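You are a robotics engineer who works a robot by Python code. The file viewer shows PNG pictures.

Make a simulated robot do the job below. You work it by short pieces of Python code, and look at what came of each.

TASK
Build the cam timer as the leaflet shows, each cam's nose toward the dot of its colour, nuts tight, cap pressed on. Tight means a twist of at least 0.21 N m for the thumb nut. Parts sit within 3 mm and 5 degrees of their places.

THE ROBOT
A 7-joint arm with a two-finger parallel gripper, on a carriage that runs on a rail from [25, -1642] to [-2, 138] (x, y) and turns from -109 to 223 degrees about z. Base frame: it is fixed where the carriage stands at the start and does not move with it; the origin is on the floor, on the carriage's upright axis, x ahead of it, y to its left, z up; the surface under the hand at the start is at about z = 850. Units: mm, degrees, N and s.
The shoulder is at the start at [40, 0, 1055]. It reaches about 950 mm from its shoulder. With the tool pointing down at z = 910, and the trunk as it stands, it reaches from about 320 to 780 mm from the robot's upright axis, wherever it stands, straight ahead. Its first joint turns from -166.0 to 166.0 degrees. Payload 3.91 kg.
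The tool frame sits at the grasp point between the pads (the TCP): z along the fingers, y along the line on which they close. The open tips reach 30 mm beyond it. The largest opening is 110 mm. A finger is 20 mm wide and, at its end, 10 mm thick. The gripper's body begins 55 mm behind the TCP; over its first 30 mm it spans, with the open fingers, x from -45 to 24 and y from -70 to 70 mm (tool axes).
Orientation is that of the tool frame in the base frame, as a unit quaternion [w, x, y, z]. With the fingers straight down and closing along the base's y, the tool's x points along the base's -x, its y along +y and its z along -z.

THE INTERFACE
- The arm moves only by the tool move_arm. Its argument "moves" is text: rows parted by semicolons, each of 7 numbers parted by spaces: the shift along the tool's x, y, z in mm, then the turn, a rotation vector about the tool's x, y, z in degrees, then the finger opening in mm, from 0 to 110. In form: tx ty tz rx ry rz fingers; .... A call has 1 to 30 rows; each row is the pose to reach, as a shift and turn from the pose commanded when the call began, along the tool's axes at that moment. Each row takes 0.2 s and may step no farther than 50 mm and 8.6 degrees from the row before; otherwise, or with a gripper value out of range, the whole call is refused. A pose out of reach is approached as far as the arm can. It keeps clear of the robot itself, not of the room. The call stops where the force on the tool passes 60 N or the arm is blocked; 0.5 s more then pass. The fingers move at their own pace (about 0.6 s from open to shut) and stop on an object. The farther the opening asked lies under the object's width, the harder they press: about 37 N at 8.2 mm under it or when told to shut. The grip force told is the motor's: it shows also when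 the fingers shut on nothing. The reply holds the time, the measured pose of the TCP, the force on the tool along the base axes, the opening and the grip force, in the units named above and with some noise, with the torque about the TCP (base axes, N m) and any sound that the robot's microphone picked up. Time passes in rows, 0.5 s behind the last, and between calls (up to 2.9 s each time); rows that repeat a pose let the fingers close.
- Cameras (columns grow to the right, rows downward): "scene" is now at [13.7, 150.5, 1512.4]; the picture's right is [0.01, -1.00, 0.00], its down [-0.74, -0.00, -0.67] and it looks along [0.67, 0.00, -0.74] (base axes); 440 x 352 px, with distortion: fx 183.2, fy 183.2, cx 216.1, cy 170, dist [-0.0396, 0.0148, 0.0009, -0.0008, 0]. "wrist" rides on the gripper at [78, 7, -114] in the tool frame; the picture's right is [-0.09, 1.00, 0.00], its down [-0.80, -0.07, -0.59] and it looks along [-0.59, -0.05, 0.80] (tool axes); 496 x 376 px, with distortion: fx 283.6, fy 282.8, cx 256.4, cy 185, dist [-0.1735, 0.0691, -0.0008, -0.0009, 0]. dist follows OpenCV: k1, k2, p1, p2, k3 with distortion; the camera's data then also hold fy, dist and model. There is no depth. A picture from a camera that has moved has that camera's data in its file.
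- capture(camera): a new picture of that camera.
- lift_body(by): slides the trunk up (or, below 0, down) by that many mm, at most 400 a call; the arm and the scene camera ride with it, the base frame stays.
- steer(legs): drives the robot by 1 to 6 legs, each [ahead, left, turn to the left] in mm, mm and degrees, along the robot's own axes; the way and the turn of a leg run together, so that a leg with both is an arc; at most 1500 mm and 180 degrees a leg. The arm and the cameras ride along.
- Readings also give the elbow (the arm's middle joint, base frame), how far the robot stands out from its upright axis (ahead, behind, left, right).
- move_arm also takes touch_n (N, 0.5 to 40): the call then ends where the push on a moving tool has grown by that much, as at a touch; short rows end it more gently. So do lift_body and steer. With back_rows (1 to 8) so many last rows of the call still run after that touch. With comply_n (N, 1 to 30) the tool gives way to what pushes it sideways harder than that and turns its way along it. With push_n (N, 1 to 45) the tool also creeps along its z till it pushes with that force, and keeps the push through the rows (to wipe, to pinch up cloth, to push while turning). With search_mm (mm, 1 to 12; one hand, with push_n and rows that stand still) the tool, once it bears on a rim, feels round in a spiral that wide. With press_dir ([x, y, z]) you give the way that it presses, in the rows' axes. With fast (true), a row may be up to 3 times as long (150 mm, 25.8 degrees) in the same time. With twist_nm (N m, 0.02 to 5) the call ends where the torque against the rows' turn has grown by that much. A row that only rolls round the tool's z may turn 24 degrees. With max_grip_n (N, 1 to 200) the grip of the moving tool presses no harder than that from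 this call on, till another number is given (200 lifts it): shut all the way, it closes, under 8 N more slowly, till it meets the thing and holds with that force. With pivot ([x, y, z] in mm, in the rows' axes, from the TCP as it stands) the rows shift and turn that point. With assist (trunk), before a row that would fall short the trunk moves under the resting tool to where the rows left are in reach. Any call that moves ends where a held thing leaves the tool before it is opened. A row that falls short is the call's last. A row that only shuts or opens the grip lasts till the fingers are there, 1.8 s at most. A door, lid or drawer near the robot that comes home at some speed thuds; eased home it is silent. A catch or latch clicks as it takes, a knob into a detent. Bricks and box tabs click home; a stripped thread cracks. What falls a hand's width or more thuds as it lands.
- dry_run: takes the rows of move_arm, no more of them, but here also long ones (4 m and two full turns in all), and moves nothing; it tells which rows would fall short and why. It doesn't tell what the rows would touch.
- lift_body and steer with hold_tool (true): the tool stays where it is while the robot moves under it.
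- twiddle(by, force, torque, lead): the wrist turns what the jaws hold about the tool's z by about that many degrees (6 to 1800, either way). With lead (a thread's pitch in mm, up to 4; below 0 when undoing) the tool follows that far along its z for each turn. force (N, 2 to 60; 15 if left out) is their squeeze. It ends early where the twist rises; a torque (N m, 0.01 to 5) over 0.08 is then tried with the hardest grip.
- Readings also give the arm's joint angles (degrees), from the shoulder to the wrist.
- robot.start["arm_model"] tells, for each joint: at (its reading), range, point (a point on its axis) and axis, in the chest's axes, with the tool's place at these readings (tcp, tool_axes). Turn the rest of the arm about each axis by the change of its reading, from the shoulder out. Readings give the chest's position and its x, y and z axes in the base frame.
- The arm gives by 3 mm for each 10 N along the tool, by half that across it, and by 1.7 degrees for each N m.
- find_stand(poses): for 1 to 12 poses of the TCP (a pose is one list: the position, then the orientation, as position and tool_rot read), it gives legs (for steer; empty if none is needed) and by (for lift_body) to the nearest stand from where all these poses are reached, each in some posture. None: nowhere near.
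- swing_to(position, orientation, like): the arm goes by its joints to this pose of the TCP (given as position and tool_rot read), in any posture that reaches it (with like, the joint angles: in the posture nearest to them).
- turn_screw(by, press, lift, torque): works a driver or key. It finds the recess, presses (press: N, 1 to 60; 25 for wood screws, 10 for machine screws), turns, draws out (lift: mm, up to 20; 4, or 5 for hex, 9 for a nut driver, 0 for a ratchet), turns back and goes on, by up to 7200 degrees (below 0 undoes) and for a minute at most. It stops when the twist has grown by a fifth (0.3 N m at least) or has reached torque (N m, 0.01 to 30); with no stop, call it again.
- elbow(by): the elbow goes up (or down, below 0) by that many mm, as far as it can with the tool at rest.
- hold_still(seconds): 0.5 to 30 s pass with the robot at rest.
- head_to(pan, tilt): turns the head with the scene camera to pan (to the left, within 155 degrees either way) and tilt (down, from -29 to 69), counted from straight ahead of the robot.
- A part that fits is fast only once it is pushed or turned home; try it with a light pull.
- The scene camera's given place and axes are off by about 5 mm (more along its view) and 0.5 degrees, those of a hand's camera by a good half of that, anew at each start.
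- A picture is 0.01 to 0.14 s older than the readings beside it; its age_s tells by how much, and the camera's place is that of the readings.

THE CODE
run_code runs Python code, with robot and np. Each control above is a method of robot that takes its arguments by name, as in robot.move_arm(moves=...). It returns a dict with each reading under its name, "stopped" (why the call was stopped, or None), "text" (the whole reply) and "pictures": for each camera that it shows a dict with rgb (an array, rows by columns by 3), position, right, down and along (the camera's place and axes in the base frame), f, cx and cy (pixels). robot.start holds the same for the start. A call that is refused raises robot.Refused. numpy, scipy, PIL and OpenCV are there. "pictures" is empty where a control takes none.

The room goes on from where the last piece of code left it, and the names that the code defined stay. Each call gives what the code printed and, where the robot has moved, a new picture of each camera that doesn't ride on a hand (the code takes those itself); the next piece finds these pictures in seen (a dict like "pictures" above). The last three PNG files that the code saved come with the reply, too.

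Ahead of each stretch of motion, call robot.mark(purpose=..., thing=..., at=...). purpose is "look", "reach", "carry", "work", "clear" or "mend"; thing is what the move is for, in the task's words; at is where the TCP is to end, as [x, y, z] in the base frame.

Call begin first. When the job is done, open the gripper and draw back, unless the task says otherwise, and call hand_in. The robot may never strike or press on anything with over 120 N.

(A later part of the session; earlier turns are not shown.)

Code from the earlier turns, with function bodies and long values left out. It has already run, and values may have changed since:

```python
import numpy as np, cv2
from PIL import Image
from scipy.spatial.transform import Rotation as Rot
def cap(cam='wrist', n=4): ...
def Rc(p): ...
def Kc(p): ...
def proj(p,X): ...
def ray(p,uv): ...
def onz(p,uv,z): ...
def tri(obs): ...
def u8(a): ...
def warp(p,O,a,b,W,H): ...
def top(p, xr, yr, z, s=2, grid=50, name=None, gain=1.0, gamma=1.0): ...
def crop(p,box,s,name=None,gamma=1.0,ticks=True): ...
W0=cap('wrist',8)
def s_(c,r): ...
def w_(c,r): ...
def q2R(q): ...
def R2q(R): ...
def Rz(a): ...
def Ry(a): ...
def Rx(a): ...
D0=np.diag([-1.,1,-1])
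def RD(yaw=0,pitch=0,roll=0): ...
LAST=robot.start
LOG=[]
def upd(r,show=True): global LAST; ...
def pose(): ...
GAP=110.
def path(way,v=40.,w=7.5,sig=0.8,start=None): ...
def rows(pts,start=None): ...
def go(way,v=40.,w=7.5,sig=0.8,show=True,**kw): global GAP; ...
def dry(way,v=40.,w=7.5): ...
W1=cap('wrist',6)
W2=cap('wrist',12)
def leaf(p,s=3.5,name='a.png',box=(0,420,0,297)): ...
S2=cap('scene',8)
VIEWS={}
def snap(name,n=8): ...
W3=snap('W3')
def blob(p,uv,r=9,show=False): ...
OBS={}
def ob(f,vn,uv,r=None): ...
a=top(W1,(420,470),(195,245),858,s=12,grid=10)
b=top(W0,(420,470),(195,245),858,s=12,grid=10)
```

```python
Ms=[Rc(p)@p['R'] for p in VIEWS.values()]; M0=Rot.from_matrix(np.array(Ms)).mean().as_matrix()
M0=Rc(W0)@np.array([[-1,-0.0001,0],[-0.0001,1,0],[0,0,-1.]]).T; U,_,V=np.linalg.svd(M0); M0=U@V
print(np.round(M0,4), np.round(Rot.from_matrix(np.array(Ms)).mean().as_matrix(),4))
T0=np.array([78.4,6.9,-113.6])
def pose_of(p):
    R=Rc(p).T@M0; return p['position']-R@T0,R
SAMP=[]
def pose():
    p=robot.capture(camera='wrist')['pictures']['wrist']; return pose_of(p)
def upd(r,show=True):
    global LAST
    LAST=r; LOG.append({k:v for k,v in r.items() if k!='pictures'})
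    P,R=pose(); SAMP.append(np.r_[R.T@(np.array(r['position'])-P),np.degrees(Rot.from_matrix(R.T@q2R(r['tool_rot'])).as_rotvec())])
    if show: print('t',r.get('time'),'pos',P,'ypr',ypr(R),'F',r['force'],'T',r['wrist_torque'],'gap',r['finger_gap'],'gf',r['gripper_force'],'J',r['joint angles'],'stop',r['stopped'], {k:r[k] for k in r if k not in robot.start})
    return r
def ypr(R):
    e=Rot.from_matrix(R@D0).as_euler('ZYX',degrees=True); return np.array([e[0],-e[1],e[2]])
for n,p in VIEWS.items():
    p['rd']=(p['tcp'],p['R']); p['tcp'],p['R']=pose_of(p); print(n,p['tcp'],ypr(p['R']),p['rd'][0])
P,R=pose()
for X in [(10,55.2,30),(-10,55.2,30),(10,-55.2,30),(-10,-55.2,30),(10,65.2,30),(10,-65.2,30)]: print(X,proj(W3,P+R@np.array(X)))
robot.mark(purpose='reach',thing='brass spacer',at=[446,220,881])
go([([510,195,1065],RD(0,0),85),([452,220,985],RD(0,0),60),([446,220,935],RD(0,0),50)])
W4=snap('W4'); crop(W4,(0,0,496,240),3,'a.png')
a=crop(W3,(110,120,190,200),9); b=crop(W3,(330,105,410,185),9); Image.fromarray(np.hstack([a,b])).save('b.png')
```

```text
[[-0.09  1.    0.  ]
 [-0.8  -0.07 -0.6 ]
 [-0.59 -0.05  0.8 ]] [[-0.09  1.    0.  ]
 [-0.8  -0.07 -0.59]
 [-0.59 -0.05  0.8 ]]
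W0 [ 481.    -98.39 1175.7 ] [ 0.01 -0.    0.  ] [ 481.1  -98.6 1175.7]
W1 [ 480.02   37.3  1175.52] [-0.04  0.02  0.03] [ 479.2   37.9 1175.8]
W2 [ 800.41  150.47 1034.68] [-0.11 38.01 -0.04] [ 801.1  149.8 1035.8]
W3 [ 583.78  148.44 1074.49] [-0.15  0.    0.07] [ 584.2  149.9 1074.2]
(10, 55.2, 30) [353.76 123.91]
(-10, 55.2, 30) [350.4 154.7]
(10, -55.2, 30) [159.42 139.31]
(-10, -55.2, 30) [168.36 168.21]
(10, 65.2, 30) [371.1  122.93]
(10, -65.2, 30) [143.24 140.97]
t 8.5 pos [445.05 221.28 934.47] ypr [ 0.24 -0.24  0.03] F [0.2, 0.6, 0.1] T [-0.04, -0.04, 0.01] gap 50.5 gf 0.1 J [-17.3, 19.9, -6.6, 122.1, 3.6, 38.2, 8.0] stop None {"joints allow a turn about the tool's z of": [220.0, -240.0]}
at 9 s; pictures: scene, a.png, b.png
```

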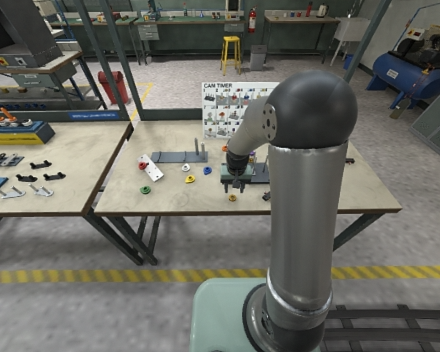

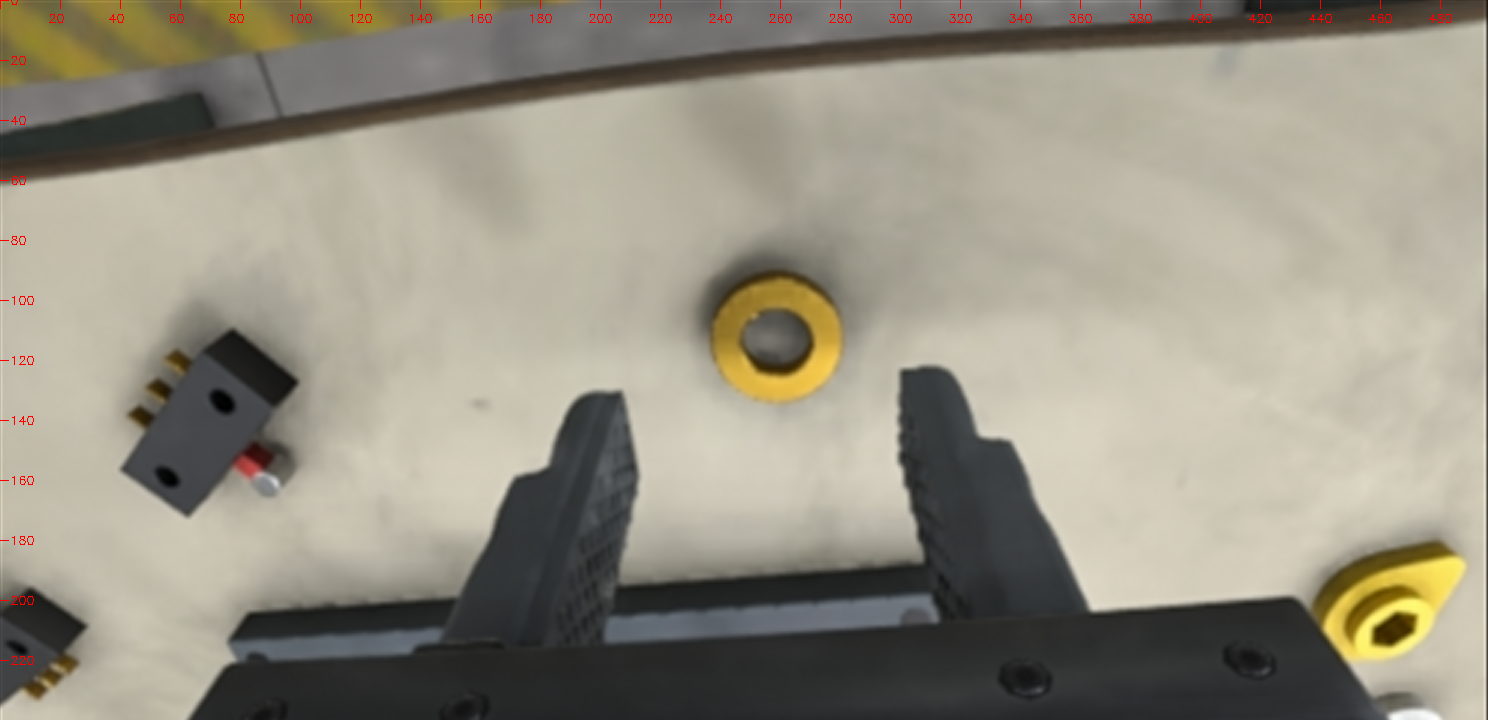

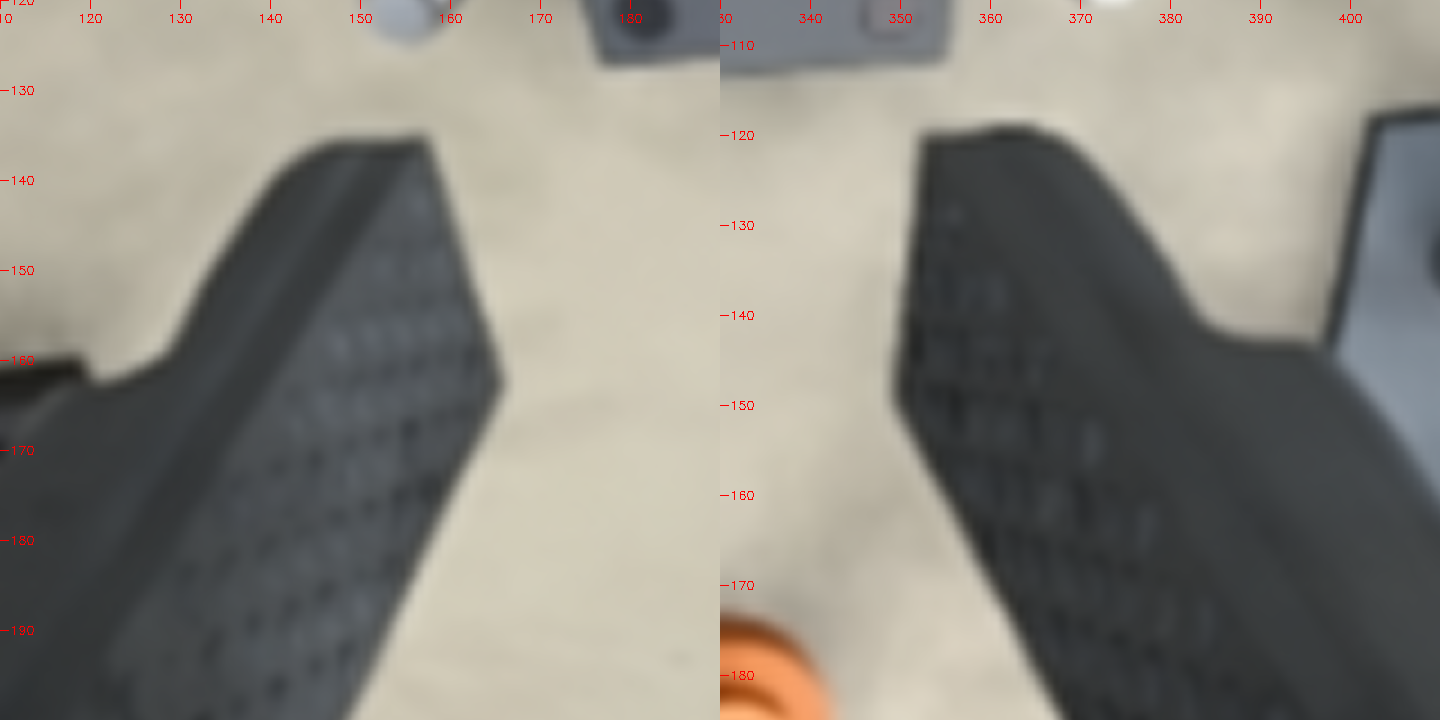

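```python
from scipy.optimize import least_squares
from scipy.ndimage import map_coordinates, spline_filter
CAL=np.zeros(6)   # camera shift (tool axes, mm), turn (tool axes, deg)
def camfor(p,cal=None,P=None,R=None):
    cal=CAL if cal is None else cal
    P=p['tcp'] if P is None else P; R=p['R'] if R is None else R
    M=M0@Rot.from_rotvec(np.radians(cal[3:6])).as_matrix().T@R.T
    q=dict(p); q['position']=P+R@(T0+cal[:3]); q['right'],q['down'],q['along']=M; return q
def V(n): return camfor(VIEWS[n])
def VT(n): return camfor(VIEWS[n],P=np.zeros(3),R=np.eye(3))   # camera in tool frame
def snap(name,n=8):
    p=cap('wrist',n); p['tcp'],p['R']=pose_of(p); p['gap']=LAST['finger_gap']; p['J']=LAST['joint angles']; VIEWS[name]=p
    return camfor(p)
VIEWS['W4']['tcp'],VIEWS['W4']['R']=pose_of(VIEWS['W4'])
def samp(p,uv):
    return np.stack([map_coordinates(p['rgb'][...,c],[uv[...,1],uv[...,0]],order=3,mode='nearest') for c in range(3)],-1)
def find_edges(p,X,Tn,w,pol=None):
    uv=proj(p,X); t=proj(p,X+0.05*Tn)-uv; t/=np.linalg.norm(t,axis=1,keepdims=True)+1e-12; n=np.c_[t[:,1],-t[:,0]]
    s=np.arange(-w-0.5,w+0.501,0.125)
    I=sum(samp(p,uv[:,None]+s[None,:,None]*n[:,None]+k*t[:,None]) for k in (-0.5,0,0.5))/3
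    G=I[:,8:]-I[:,:-8]; g=np.linalg.norm(G,axis=2); ss=s[4:-4]
    k=np.argmax(g*np.exp(-0.5*(ss/(1.2*w))**2),1); ar=np.arange(len(k))
    for _ in range(6):
        kl=np.clip(k-1,0,len(ss)-1); kr=np.clip(k+1,0,len(ss)-1); k=np.where(g[ar,kl]>g[ar,k],kl,np.where(g[ar,kr]>g[ar,k],kr,k))
    ok=(k>0)&(k<len(ss)-1)&(g[ar,k]>5)&(uv[:,0]>3)&(uv[:,0]<492)&(uv[:,1]>3)&(uv[:,1]<372)
    kk=np.clip(k,1,len(ss)-2); a,b,c=g[ar,kk-1],g[ar,kk],g[ar,kk+1]; off=np.clip(0.5*(a-c)/(a-2*b+c-1e-9),-1,1)*0.125
    return uv+(ss[kk]+off)[:,None]*n,n,ok*np.minimum(g[ar,k]/20,1)
def fit(cams,model,x0,free,ws=(3,2,1.5,1.2),prior=None,verbose=True):
    """model(x:dict,cam)->(X,T,mask)"""
    x=dict(x0)
    for w in ws:
        E=[]
        for p in cams:
            X,Tn,m=model(x,p); e,n,wt=find_edges(p,X,Tn,w); E.append((e,n,wt*m))
        def f(v):
            y=dict(x); y.update(zip(free,v)); r=[((proj(p,model(y,p)[0])-e)*n).sum(1)*wt for p,(e,n,wt) in zip(cams,E)]
            if prior: r.append([(y[k]-m)/s*0.3 for k,(m,s) in prior.items()])
            return np.concatenate(r)
        s=least_squares(f,[x[k] for k in free],loss='soft_l1',f_scale=0.25); x.update(zip(free,s.x))
    nz=s.fun[s.fun!=0]
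    if verbose: print({k:round(float(x[k]),2) for k in free},'n',len(nz),'med %.2f'%np.median(np.abs(nz)))
    return x
def circ(c,r,z,a0=0,a1=360,n=48):
    a=np.radians(np.linspace(a0,a1,n,endpoint=False)+(a1-a0)/n/2)
    return np.c_[c[0]+r*np.cos(a),c[1]+r*np.sin(a),np.full(n,z)],np.c_[-np.sin(a),np.cos(a),np.zeros(n)]
def seg(A,B,n=10,m=0.15):
    A=np.asarray(A,float);B=np.asarray(B,float); t=np.linspace(m,1-m,n)[:,None]
    return A+(B-A)*t,np.tile((B-A)/np.linalg.norm(B-A),(n,1))
def cat(*L): return np.vstack([a[0] for a in L]),np.vstack([a[1] for a in L]),np.concatenate([a[2] if len(a)>2 else np.ones(len(a[0])) for a in L])
def overlay(p,X,s=10,box=None,name=None,gamma=1.0,m=None,pad=14):
    uv=proj(p,X)
    if box is None: box=(int(uv[:,0].min()-pad),int(uv[:,1].min()-pad),int(uv[:,0].max()+pad),int(uv[:,1].max()+pad))
    im=crop(p,box,s,gamma=gamma)
    for i,(u,v) in enumerate(uv):
        if m is None or m[i]>0: cv2.circle(im,(int(round((u-box[0])*s)),int(round((v-box[1])*s))),1,(255,0,255),-1)
    if name: Image.fromarray(im).save(name)
    return im
def side(ims,name):
    H=max(i.shape[0] for i in ims); Image.fromarray(np.hstack([np.pad(i,((0,H-i.shape[0]),(0,4),(0,0))) for i in ims])).save(name)
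def m_ring(x,p): return cat(circ((x['x'],x['y']),x['ro'],x['z']),circ((x['x'],x['y']),x['ri'],x['z'],n=32))
ims=[]
for vn in ('W0','W1','W4'):
    x=fit([V(vn)],m_ring,dict(x=446.2,y=220.2,z=857,ro=16,ri=8.5),['x','y','ro','ri'],ws=(2,1.5,1.2)); ob('ring',vn,proj(V(vn),[x['x'],x['y'],x['z']]))
    ims.append(overlay(V(vn),m_ring(x,0)[0],s=9))
side(ims,'a.png')
print(tri([(V(v),uv) for v,uv in OBS['ring'].items()]))
a=crop(V('W4'),(170,115,240,185),10); b=crop(V('W4'),(280,105,350,175),10); side([a,b],'b.png')
```

```text
{'x': 445.82, 'y': 220.48, 'ro': 15.66, 'ri': 8.52} n 66 med 0.11
{'x': 446.41, 'y': 220.43, 'ro': 15.5, 'ri': 8.57} n 80 med 0.06
{'x': 444.59, 'y': 222.68, 'ro': 15.47, 'ri': 8.68} n 65 med 0.17
(array([446.35, 222.47, 853.41]), [array([-0.48,  0.19]), array([ 0.44, -0.35]), array([-0.12,  0.4 ])])
at 9 s; pictures: a.png, b.png
```

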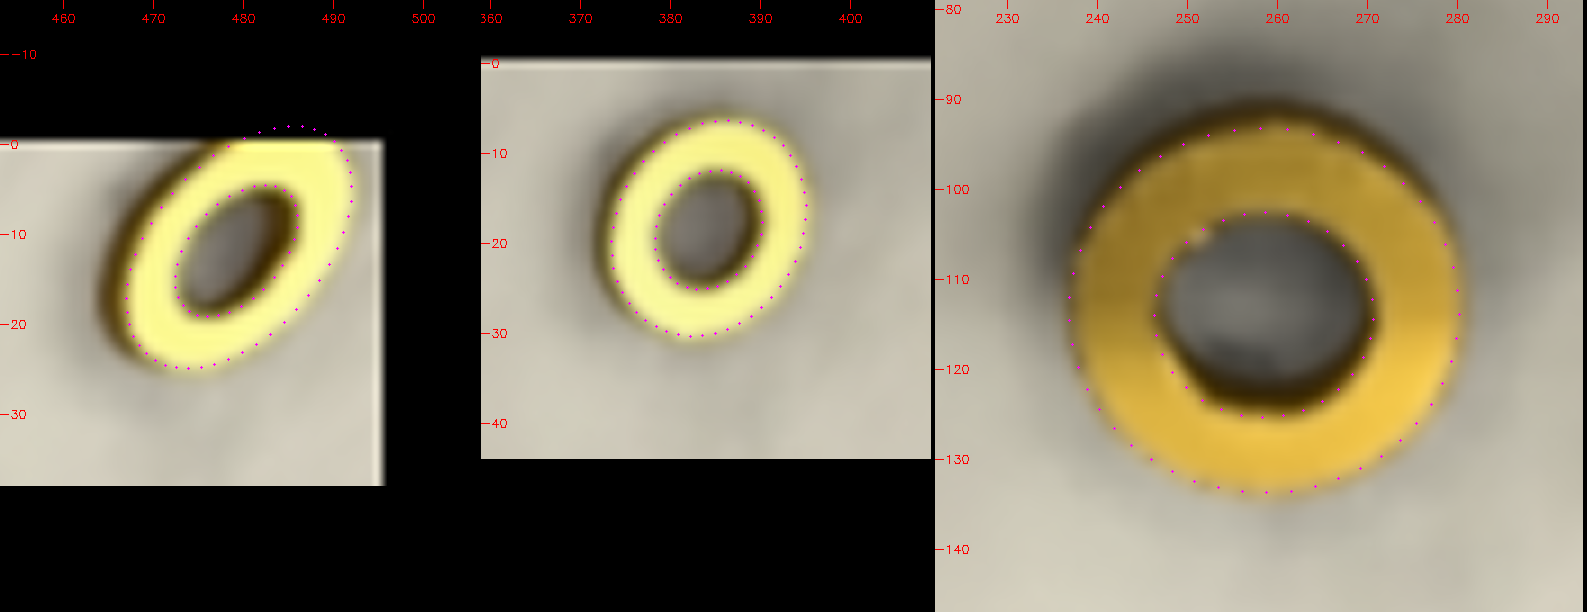

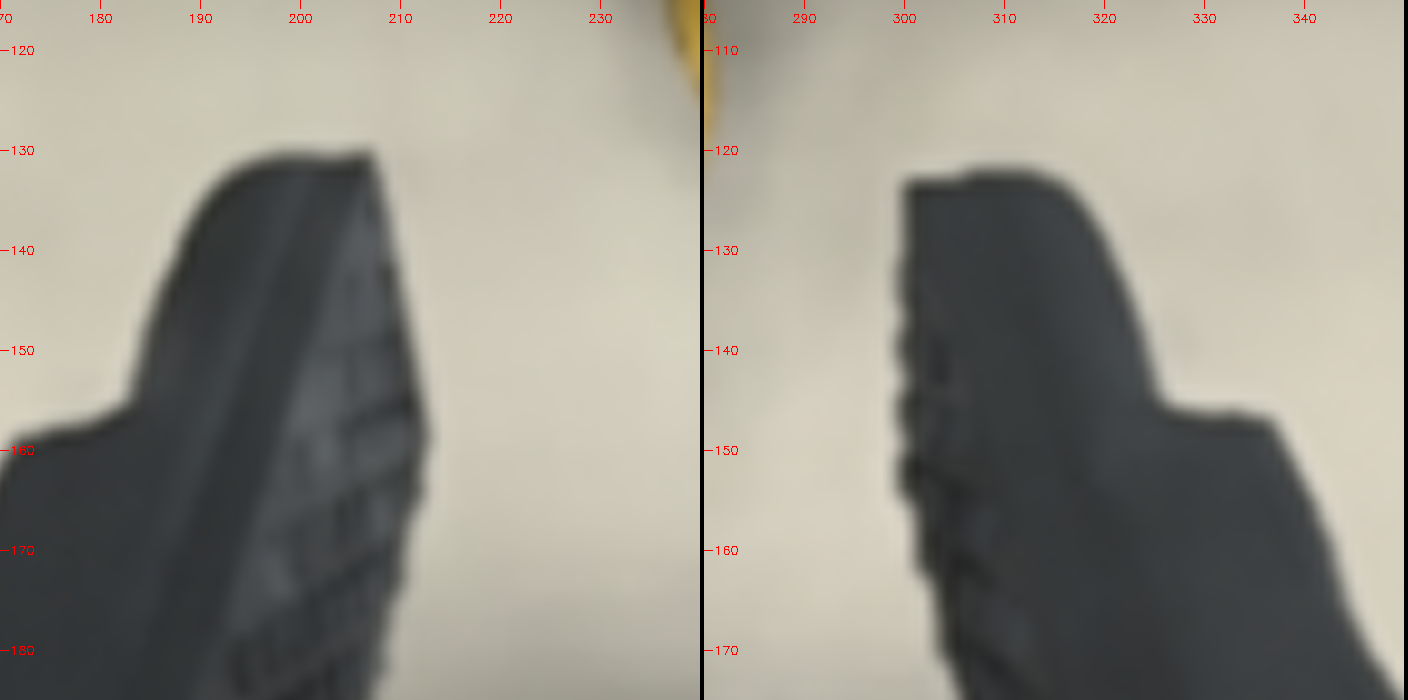

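```python
FING=[(110.5,1,1,(352.3,119.4)),(110.5,1,-1,(349.3,149.5)),(110.5,-1,1,(157.5,134.7)),(110.5,-1,-1,(166.2,162.7)),(50.5,-1,1,(207.4,129.7)),(50.5,-1,-1,(213,159)),(50.5,1,1,(299.8,122.5))]
FEAT={}
def BA(vnoise=(0.15,0.02),fw=0.35,verbose=True,flat=True,skip=()):
    global CAL,FEAT,VD
    fs=[f for f in OBS if len([v for v in OBS[f] if v not in skip])>1]; vs=sorted({v for f in fs for v in OBS[f] if v not in skip})
    X0=np.array([FEAT[f] if f in FEAT else tri([(V(v),uv) for v,uv in OBS[f].items()])[0] for f in fs])
    nf=len(fs); idx={v:[i for i,f in enumerate(fs) if v in OBS[f]] for v in vs}; UV={v:np.array([OBS[fs[i]][v] for i in idx[v]]) for v in vs}
    Wt={v:np.array([1/0.1 if fs[i][:2]=='d_' else 1/0.25 for i in idx[v]])[:,None] for v in vs}
    def res(z,detail=False):
        cal=z[:6]; hw,tz,dg=z[6:9]; X=z[9:9+3*nf].reshape(-1,3); D=z[9+3*nf:].reshape(-1,6); r=[]; det={}
        for v,d in zip(vs,D):
            p=VIEWS[v]; c=camfor(p,cal,p['tcp']+d[:3],Rot.from_rotvec(np.radians(d[3:])).as_matrix()@p['R'])
            e=proj(c,X[idx[v]])-UV[v]; r.append((e*Wt[v]).ravel()); det[v]=e
        c=camfor(VIEWS['W0'],cal,np.zeros(3),np.eye(3))
        e=np.array([proj(c,[sx*hw,sy*(g+dg)/2,tz])-np.array(uv) for g,sy,sx,uv in FING]); det['fing']=e
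        r+=[e.ravel()/fw,[(hw-9.7)/0.4,(tz-30)/0.4,dg/0.5],cal[:3]/3,cal[3:]/0.35,D[:,:3].ravel()/vnoise[0],D[:,3:].ravel()/vnoise[1]]
        if flat:
            k=[i for i,f in enumerate(fs) if f[:2]=='d_']; r.append((X[k,2]-X[k,2].mean())/0.05)
            k=[i for i,f in enumerate(fs) if f[:2]=='s_']; r.append((X[k,2]-X[k,2].mean())/0.1)
        return det if detail else np.concatenate(r)
    z0=np.r_[CAL,9.7,30,0,X0.ravel(),np.zeros(6*len(vs))]
    s=least_squares(res,z0,loss='soft_l1',f_scale=1.5); z=s.x
    CAL=z[:6].copy(); FEAT=dict(zip(fs,z[9:9+3*nf].reshape(-1,3))); VD=dict(zip(vs,z[9+3*nf:].reshape(-1,6)))
    sd=np.sqrt(np.diag(np.linalg.pinv(s.jac.T@s.jac)))
    print('CAL',CAL,'sd',sd[:6],'finger',z[6:9],'cost',round(s.cost,1),len(s.fun)-len(z))
    if verbose:
        for v,e in res(z,True).items(): print(v,'rms %.2f'%np.sqrt((e**2).mean()),VD.get(v,''))
        for i,f in enumerate(fs): print(f,FEAT[f],sd[9+3*i:12+3*i],len(OBS[f]))
BA()
```

```text
CAL [-1.81  0.49 -2.77 -0.09 -0.03 -0.12] sd [0.55 0.26 0.93 0.08 0.13 0.07] finger [ 9.74 30.04  1.42] cost 19.3 51
W0 rms 0.11 [ 0.19 -0.12 -0.03 -0.01 -0.01 -0.01]
W1 rms 0.14 [-0.2   0.3   0.05  0.02  0.02  0.01]
W3 rms 0.05 [-0.05 -0.08 -0.04 -0.01 -0.    0.  ]
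W4 rms 0.08 [ 0.05  0.01  0.02  0.   -0.   -0.  ]
fing rms 0.20 
d_red [546.92 176.03 866.59] [0.64 0.35 1.16] 3
d_orange [566.01 209.94 866.59] [0.64 0.36 1.16] 3
d_green [566.65 142.94 866.59] [0.67 0.35 1.16] 2
d_white [624.51 176.79 866.58] [0.75 0.37 1.16] 2
studR [588.14  68.56 986.76] [0.64 0.37 1.22] 2
studL [586.68 239.16 986.13] [0.95 0.86 2.07] 2
pinN [570.2  121.37 981.78] [0.57 0.28 1.14] 3
pinF [603.84 122.   981.53] [0.61 0.28 1.13] 3
s_NR [534.5   50.19 866.73] [0.73 0.43 1.18] 3
s_NL [532.   256.52 866.72] [0.64 0.54 1.18] 3
s_FR [639.93  51.41 866.73] [0.88 0.52 1.18] 2
s_FL [637.68 257.51 866.73] [0.76 0.51 1.18] 2
tn [666.35 116.62 865.86] [1.22 0.46 2.15] 2
shaft [586.64 176.89 999.33] [0.61 0.3  1.2 ] 2
ring [447.82 223.58 856.99] [0.66 0.26 1.36] 3
at 9 s; pictures: none, as the robot has not moved
```

```python
CMD=pose()
def mv(pts,show=True,base=None,**kw):
    """run explicit poses; base = the pose they are counted from"""
    global GAP,CMD
    st=base or pose()
    r=upd(robot.move_arm(moves=rows(pts,st),**kw),show); GAP=pts[-1][2]
    P,R=pose()
    if r['stopped']: CMD=(P,R); print('STOP:',r['stopped'])
    else:
        dP=st[1].T@(np.asarray(pts[-1][0])-st[0]); dR=st[1].T@pts[-1][1]; CMD=(CMD[0]+CMD[1]@dP,CMD[1]@dR)
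        if show: print('   miss',P-pts[-1][0],np.degrees(Rot.from_matrix(R@pts[-1][1].T).as_rotvec()),'act-cmd',P-CMD[0],np.degrees(Rot.from_matrix(R@CMD[1].T).as_rotvec()))
    return r
def go(way,v=40.,w=7.5,sig=0.8,show=True,base=None,**kw):
    st=base or pose(); pts=path(way,v,w,sig,start=st)
    while pts:
        n=len(pts) if len(pts)<=30 else int(np.ceil(len(pts)/np.ceil(len(pts)/30)))
        ch,pts=pts[:n],pts[n:]
        r=mv(ch,show,base=st,**kw); st=ch[-1][:2]
        if r['stopped']: break
    return r
def line(A,B,R,g,step):
    A=np.asarray(A,float);B=np.asarray(B,float); n=max(1,int(np.ceil(np.linalg.norm(B-A)/step-1e-6)))
    return [(A+(B-A)*k/n,R,g) for k in range(1,n+1)]
go([([447.8,223.6,905],RD(),46),([447.8,223.6,886],RD(),46)],v=20)
P,R=pose()
r=mv(line(P,[447.8,223.6,877],RD(),46,0.8),touch_n=3); print(r['text'])
W5=snap('W5'); crop(W5,(160,80,360,220),6,'a.png')
```

```text
t 9.8 pos [449.74 222.79 887.53] ypr [-0.17 -0.12  0.06] F [-0.8, -0.3, -0.7] T [-0.03, 0.0, 0.02] gap 45.4 gf 0.1 J [-18.2, 26.3, -7.6, 122.5, 6.4, 31.7, 6.2] stop None {"joints allow a turn about the tool's z of": [220.0, -240.0]}
   miss [ 1.94 -0.81  1.53] [ 0.06  0.12 -0.17] act-cmd [ 1.94 -0.81  1.53] [ 0.06  0.12 -0.17]
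t 12.7 pos [447.11 223.93 880.42] ypr [ 0.04  0.16 -0.06] F [0.7, -0.6, 0.8] T [0.06, 0.03, -0.02] gap 45.4 gf 0.0 J [-18.2, 26.9, -7.3, 123.1, 6.4, 30.2, 6.0] stop stopped in row 12: the force on the tool changed by as much as was asked; the commanded pose now lies on the row's line, as far along as the tool got {"joints allow a turn about the tool's z of": [220.0, -240.0], 'stopped in row 12': "the force on the tool changed by as much as was asked; the commanded pose now lies on the row's line, as far along as the tool got"}
STOP: stopped in row 12: the force on the tool changed by as much as was asked; the commanded pose now lies on the row's line, as far along as the tool got
time: 12.7
position: [448.9, 224.0, 879.8]
tool_rot: [0.001, 0.0, 1.0, 0.0]
force: [0.7, -0.6, 0.8]
wrist_torque: [0.06, 0.03, -0.02]
finger_gap: 45.4
gripper_force: 0.0
joint angles: [-18.2, 26.9, -7.3, 123.1, 6.4, 30.2, 6.0]
elbow: [236.0, 195.6, 1375.8]
joints allow a turn about the tool's z of: [220.0, -240.0]
trunk travel left (down, up): [-500.0, 90.0]
robot x, y, heading: [-2.0, 138.8, 0.2]
stands out: [500.0, 209.0, 241.0, 1991.0]
chest position: [-0.3, 137.3, 1055.2]
chest axes: [[1.0, 0.0, 0.0], [0.0, 1.0, 0.0], [0.0, 0.0, 1.0]]
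head pan, tilt: [0.4, 47.9]
stopped in row 12: the force on the tool changed by as much as was asked; the commanded pose now lies on the row's line, as far along as the tool got
at 13 s; pictures: scene, a.png
```

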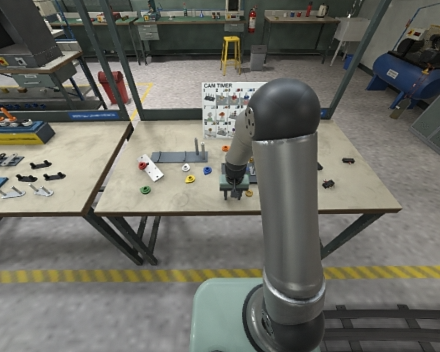

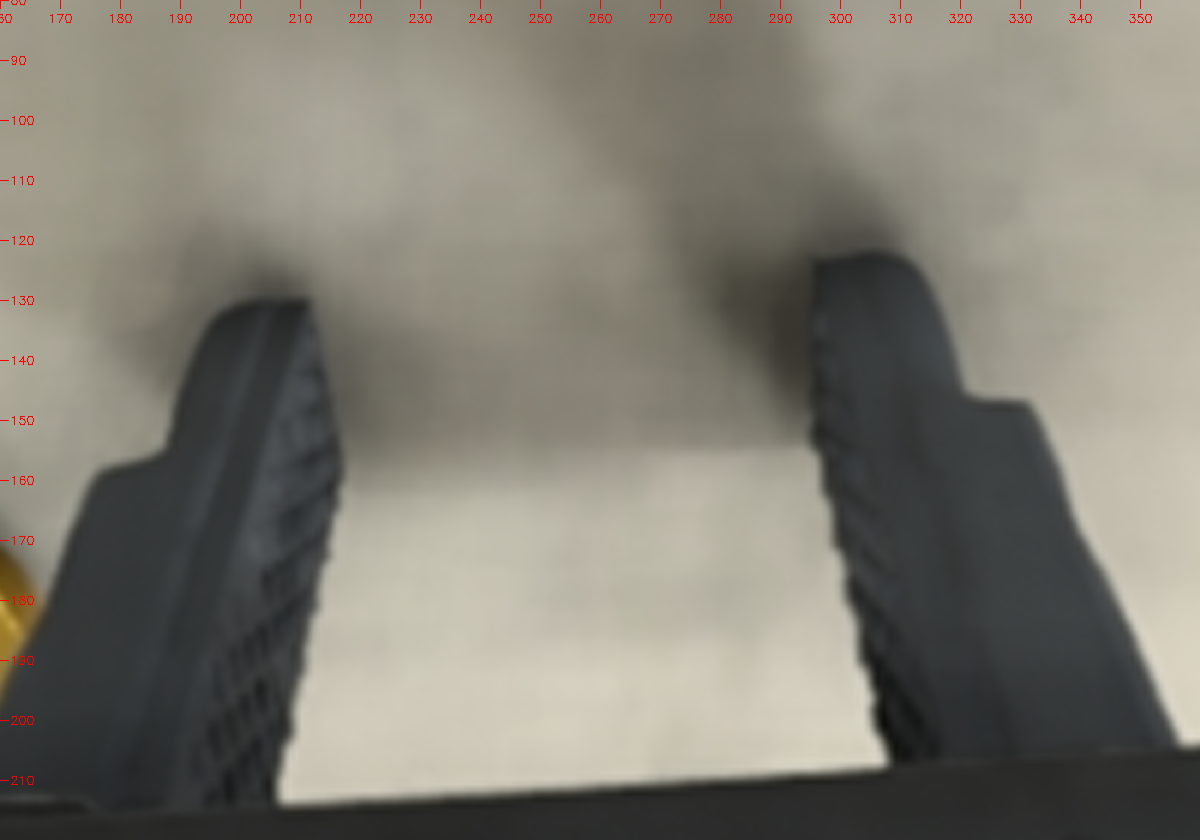

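```python
S3=cap('scene',8)
crop(W5,(0,0,496,240),3,'a.png')
a=top(S2,(400,850),(-100,700),855,s=1.8); b=top(S3,(400,850),(-100,700),855,s=1.8)
Image.fromarray(b).save('b.png'); Image.fromarray(a).save('c.png')
print(LOG[-2]['text'])
```

```text
time: 9.8
position: [449.9, 223.6, 887.3]
tool_rot: [0.0, 0.002, 1.0, 0.0]
force: [-0.8, -0.3, -0.7]
wrist_torque: [-0.03, 0.0, 0.02]
finger_gap: 45.4
gripper_force: 0.1
joint angles: [-18.2, 26.3, -7.6, 122.5, 6.4, 31.7, 6.2]
elbow: [232.8, 195.3, 1380.0]
joints allow a turn about the tool's z of: [220.0, -240.0]
trunk travel left (down, up): [-500.0, 90.0]
robot x, y, heading: [-2.0, 138.8, 0.2]
stands out: [503.0, 209.0, 241.0, 1991.0]
chest position: [-0.3, 137.3, 1055.3]
chest axes: [[1.0, 0.0, 0.0], [0.0, 1.0, 0.0], [0.0, 0.0, 1.0]]
head pan, tilt: [0.4, 47.9]
at 13 s; pictures: a.png, b.png, c.png
```

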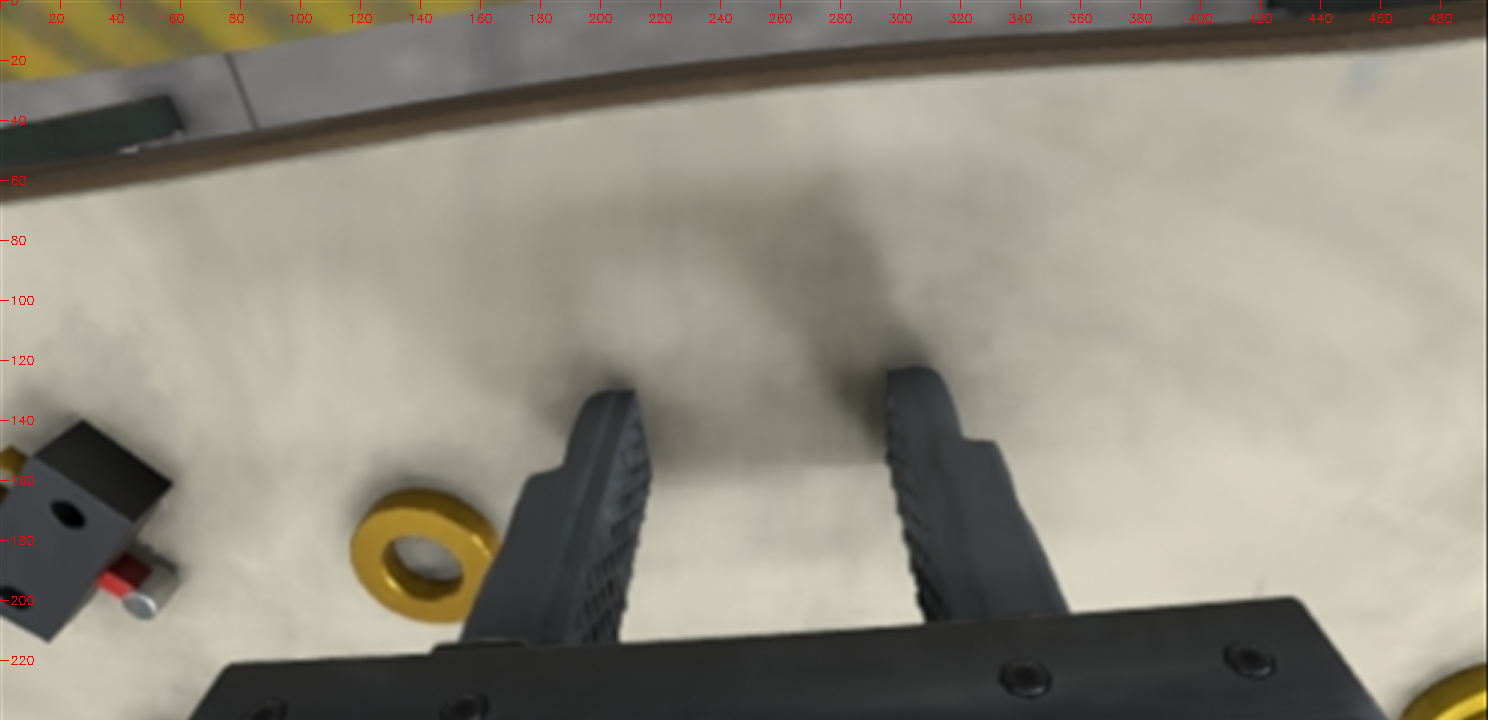

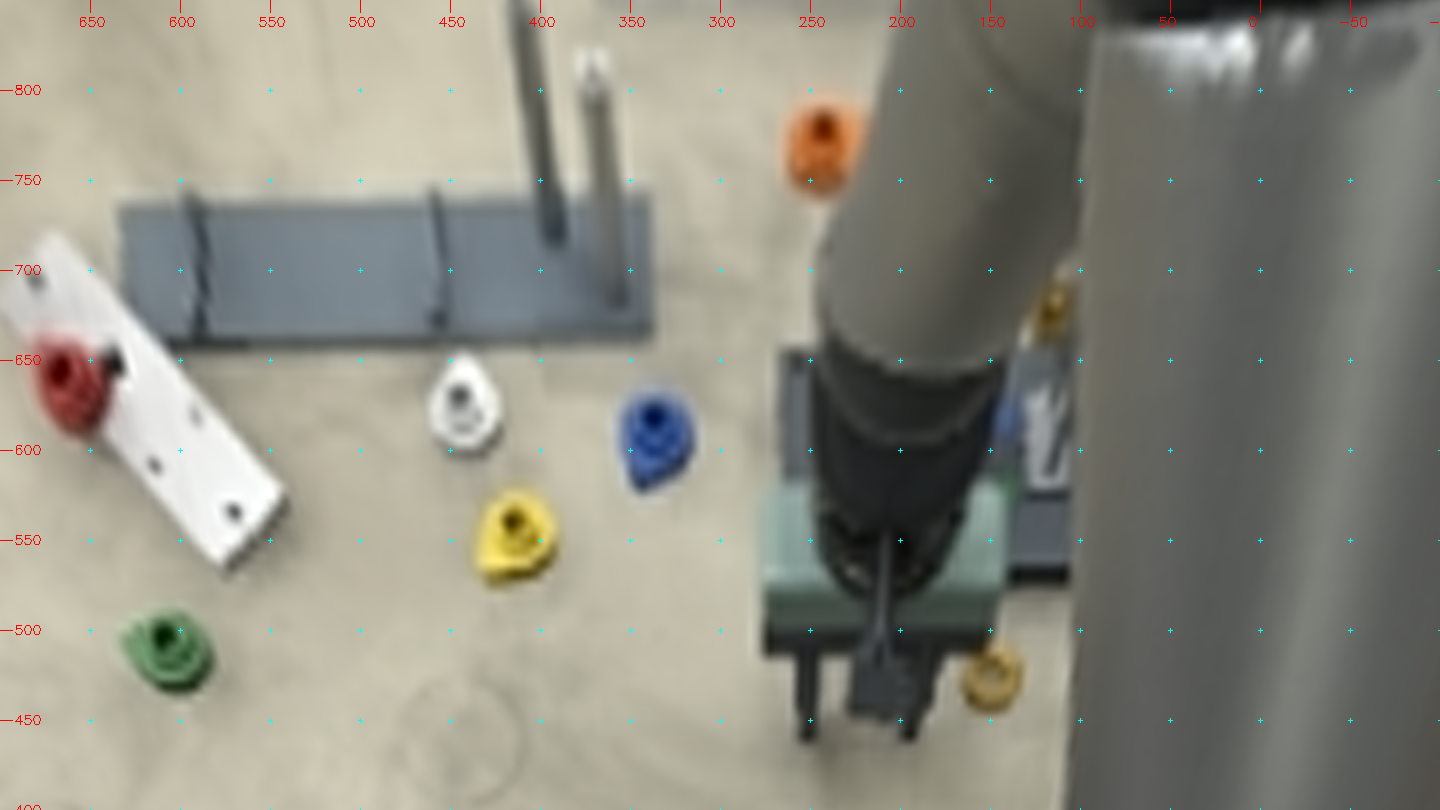

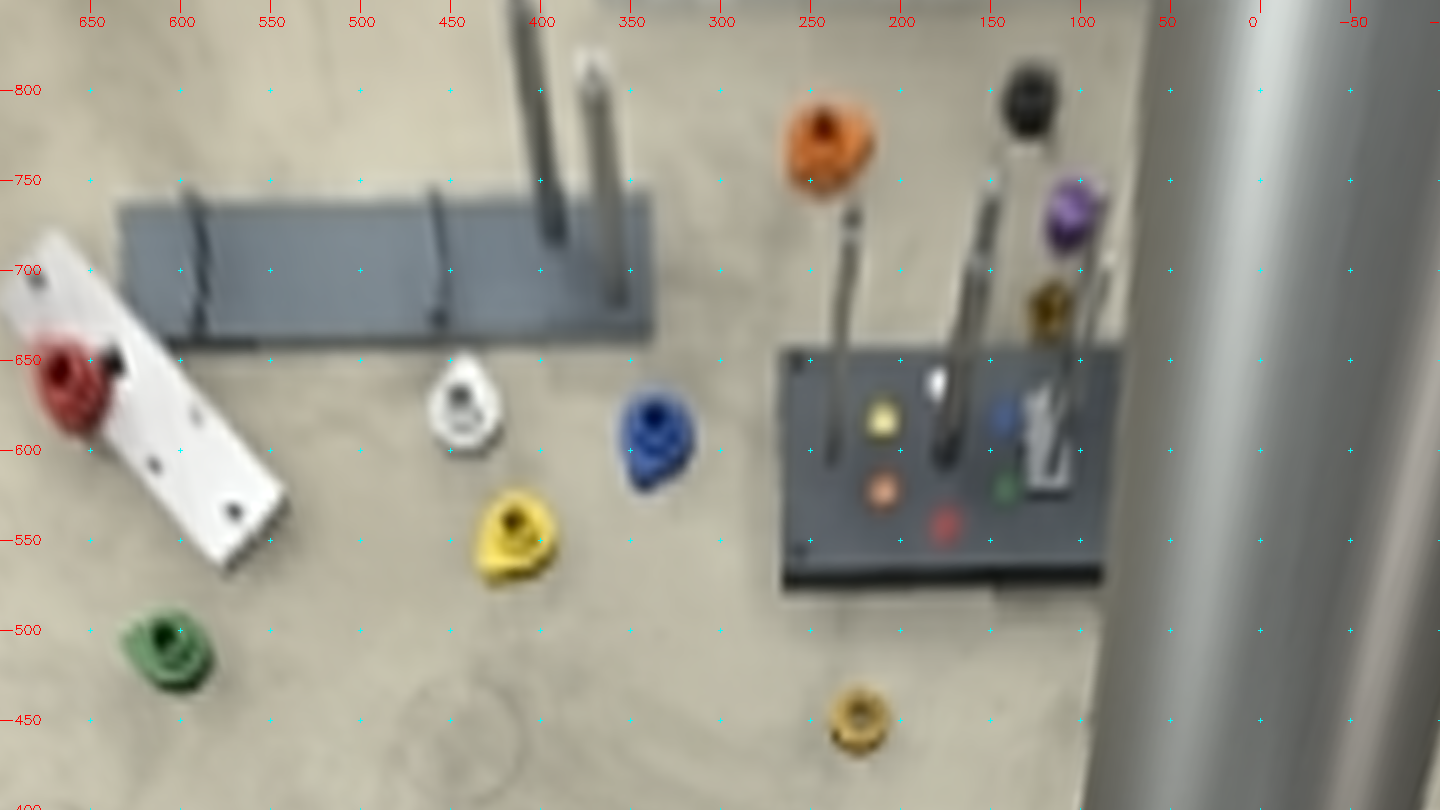

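```python
ZT=850.4
c=onz(W5,(142.5,187),856.5); print(c)
def m_ring2(x,p):
    X,T,m=m_ring(x,p); uv=proj(p,X); return X,T,m*(uv[:,0]<158)
x=fit([W5],m_ring2,dict(x=c[0],y=c[1],z=856.5,ro=15.5,ri=8.6),['x','y'])
robot.mark(purpose='mend',thing='brass spacer',at=[x['x'],x['y'],882])
P,R=pose()
go([([P[0],P[1],900],RD(),46),([x['x'],x['y'],905],RD(),46),([x['x'],x['y'],897],RD(),46)],v=25)
W6=snap('W6')
x=fit([W6],m_ring,x,['x','y','ro','ri']); overlay(W6,m_ring(x,0)[0],s=6,box=(160,80,360,220),name='a.png')
```

```text
[469.67 150.15 856.5 ]
{'x': 471.42, 'y': 148.16} n 67 med 0.30
t 14.3 pos [472.68 148.35 897.34] ypr [0.17 0.18 0.11] F [0.2, -0.1, 0.0] T [-0.01, 0.0, 0.07] gap 45.4 gf 0.1 J [-8.1, 26.3, -8.1, 120.0, 6.4, 33.9, -4.6] stop None {"joints allow a turn about the tool's z of": [230.0, -230.0]}
   miss [1.26 0.2  0.34] [ 0.11 -0.18  0.17] act-cmd [1.26 0.2  0.34] [ 0.11 -0.18  0.17]
{'x': 473.37, 'y': 150.21, 'ro': 15.98, 'ri': 8.85} n 80 med 0.21
at 14 s; pictures: scene, a.png
```

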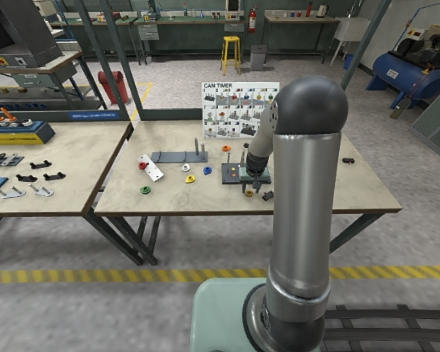

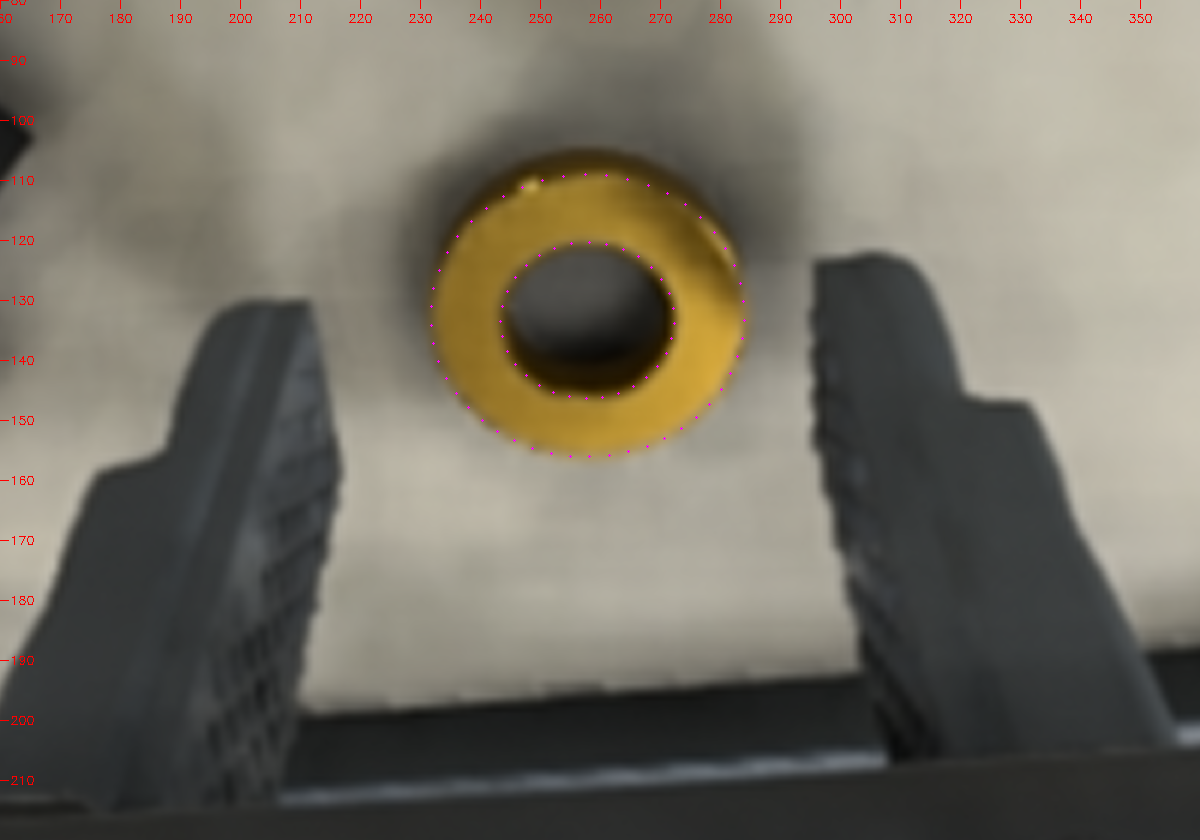

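```python
robot.mark(purpose='reach',thing='brass spacer',at=[473,150.2,882])
G=np.array([473,150.2,882.0])
go([(G,RD(),42)],v=10)
P,R=pose()
mv([(P,R,0)]*2,max_grip_n=15)
W7=snap('W7'); crop(W7,(160,80,360,220),6,'a.png')
```

```text
t 15.3 pos [472.93 148.76 881.28] ypr [ 0.11 -0.39 -0.09] F [-0.4, 0.3, 0.0] T [0.02, 0.0, -0.01] gap 41.9 gf 0.1 J [-8.1, 28.5, -7.7, 119.8, 6.7, 32.5, -4.5] stop None {"joints allow a turn about the tool's z of": [230.0, -230.0]}
   miss [-0.07 -1.44 -0.72] [-0.09  0.39  0.11] act-cmd [ 1.23 -1.21 -0.38] [0.02 0.21 0.28]
t 16.5 pos [472.5  149.25 881.93] ypr [-0.17 -0.34  0.04] F [0.3, 0.3, 0.2] T [0.01, 0.0, 0.01] gap 30.7 gf 14.5 J [-8.1, 28.5, -7.7, 119.8, 6.8, 32.4, -4.3] stop None {'mean force': [0.07, 0.02, 0.21], "joints allow a turn about the tool's z of": [230.0, -230.0]}
   miss [-0.44  0.49  0.65] [ 0.14 -0.05 -0.28] act-cmd [ 0.79 -0.72  0.27] [ 0.16  0.16 -0.  ]
at 17 s; pictures: scene, a.png
```

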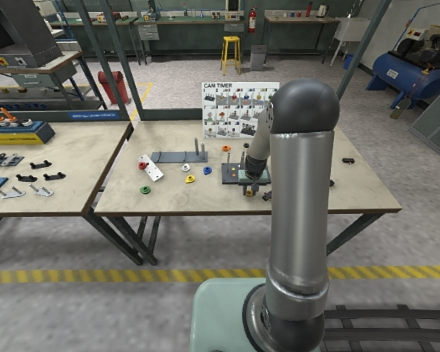

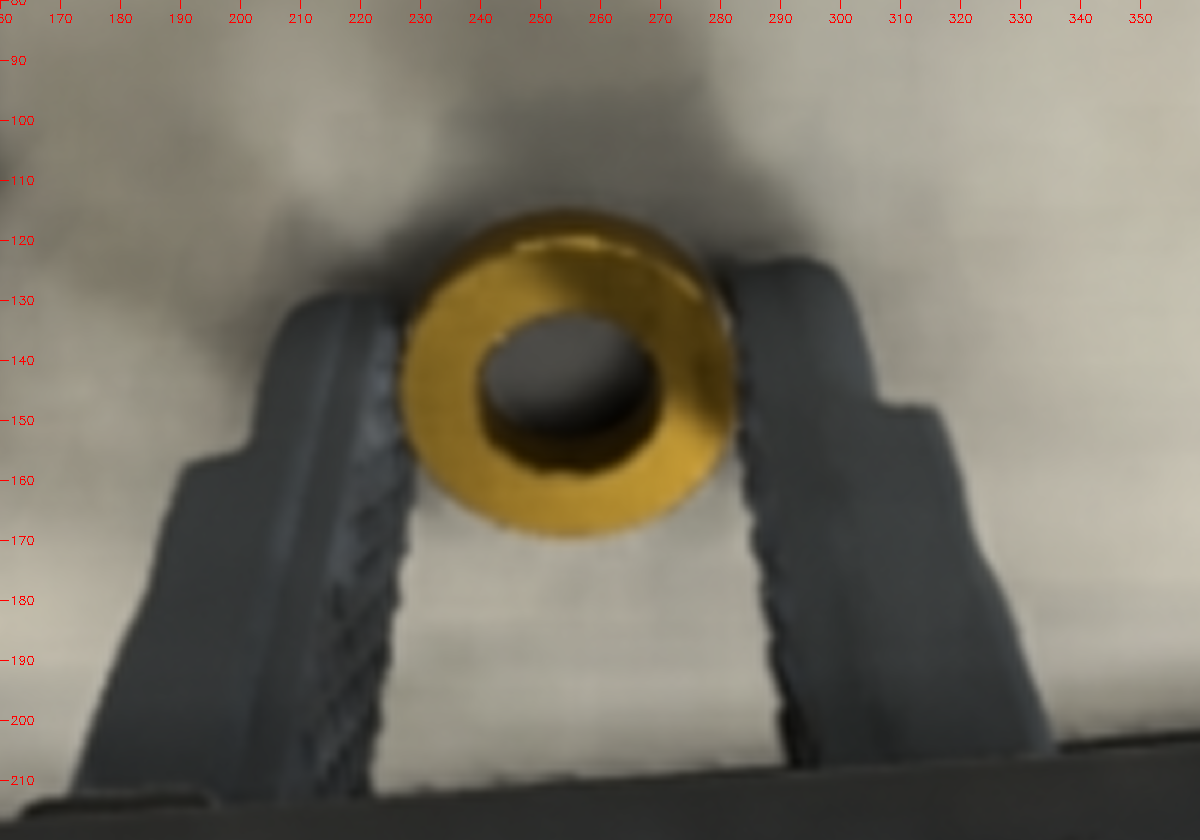

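```python
xr=fit([VT('W7')],m_ring,dict(x=0,y=0,z=881.93-856.6,ro=16,ri=8.7),['x','y','ro','ri'])
SH=np.array([586.6,176.9,999.0])
robot.mark(purpose='carry',thing='brass spacer',at=[586.6,176.9,1040])
go([([478,150,930],RD(),0),([515,160,1030],RD(),0),([570,173,1052],RD(),0),([586.6,176.9,1042],RD(),0,15)])
W8=snap('W8'); crop(W8,(130,0,400,220),5,'a.png')
print(fit([VT('W8')],m_ring,xr,['x','y','ro','ri']))
r=upd(robot.hold_still(seconds=0.5))
W9=snap('W9')
for n in ('W8','W9'):
    p=V(n)
    for f in ('d_red','d_orange','d_green'):
        uv=proj(p,FEAT[f]); b=blob(p,uv,10); b=blob(p,b,10); print(n,f,b,b-uv)
```

```text
{'x': -0.56, 'y': 0.03, 'ro': 16.09, 'ri': 8.85} n 79 med 0.22
t 18.8 pos [ 585.86  178.42 1042.6 ] ypr [0.18 0.22 0.03] F [0.3, -0.3, 0.5] T [-0.02, -0.03, -0.03] gap 30.7 gf 13.6 J [-10.1, 27.7, -8.3, 89.0, 4.3, 63.4, 0.8] stop None {"joints allow a turn about the tool's z of": [210.0, -220.0]}
   miss [-0.74  1.52  0.6 ] [ 0.03 -0.22  0.18] act-cmd [0.51 0.36 0.62] [ 0.19 -0.06  0.18]
{'x': -0.94, 'y': -0.1, 'ro': 15.76, 'ri': 8.95} n 74 med 0.14
{'x': np.float64(-0.9437287425985997), 'y': np.float64(-0.10459589990138159), 'z': 25.329999999999927, 'ro': np.float64(15.75574335412599), 'ri': np.float64(8.953209976606457)}
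t 19.3 pos [ 585.7   178.21 1042.43] ypr [0.18 0.24 0.03] F [0.3, -0.6, 0.5] T [0.0, -0.02, 0.01] gap 30.7 gf 14.1 J [-10.1, 27.7, -8.3, 89.1, 4.3, 63.3, 0.8] stop None {'mean force': [0.13, -0.21, -0.39]}
W8 d_red [251.29  34.94] [2.13 0.7 ]
W8 d_orange [287.51  52.36] [2.  0.6]
W8 d_green [219.91  58.97] [2.12 0.72]
W9 d_red [251.53  35.05] [2.13 0.67]
W9 d_orange [287.77  52.51] [2.01 0.62]
W9 d_green [220.12  59.07] [2.11 0.7 ]
at 19 s; pictures: scene, a.png
```

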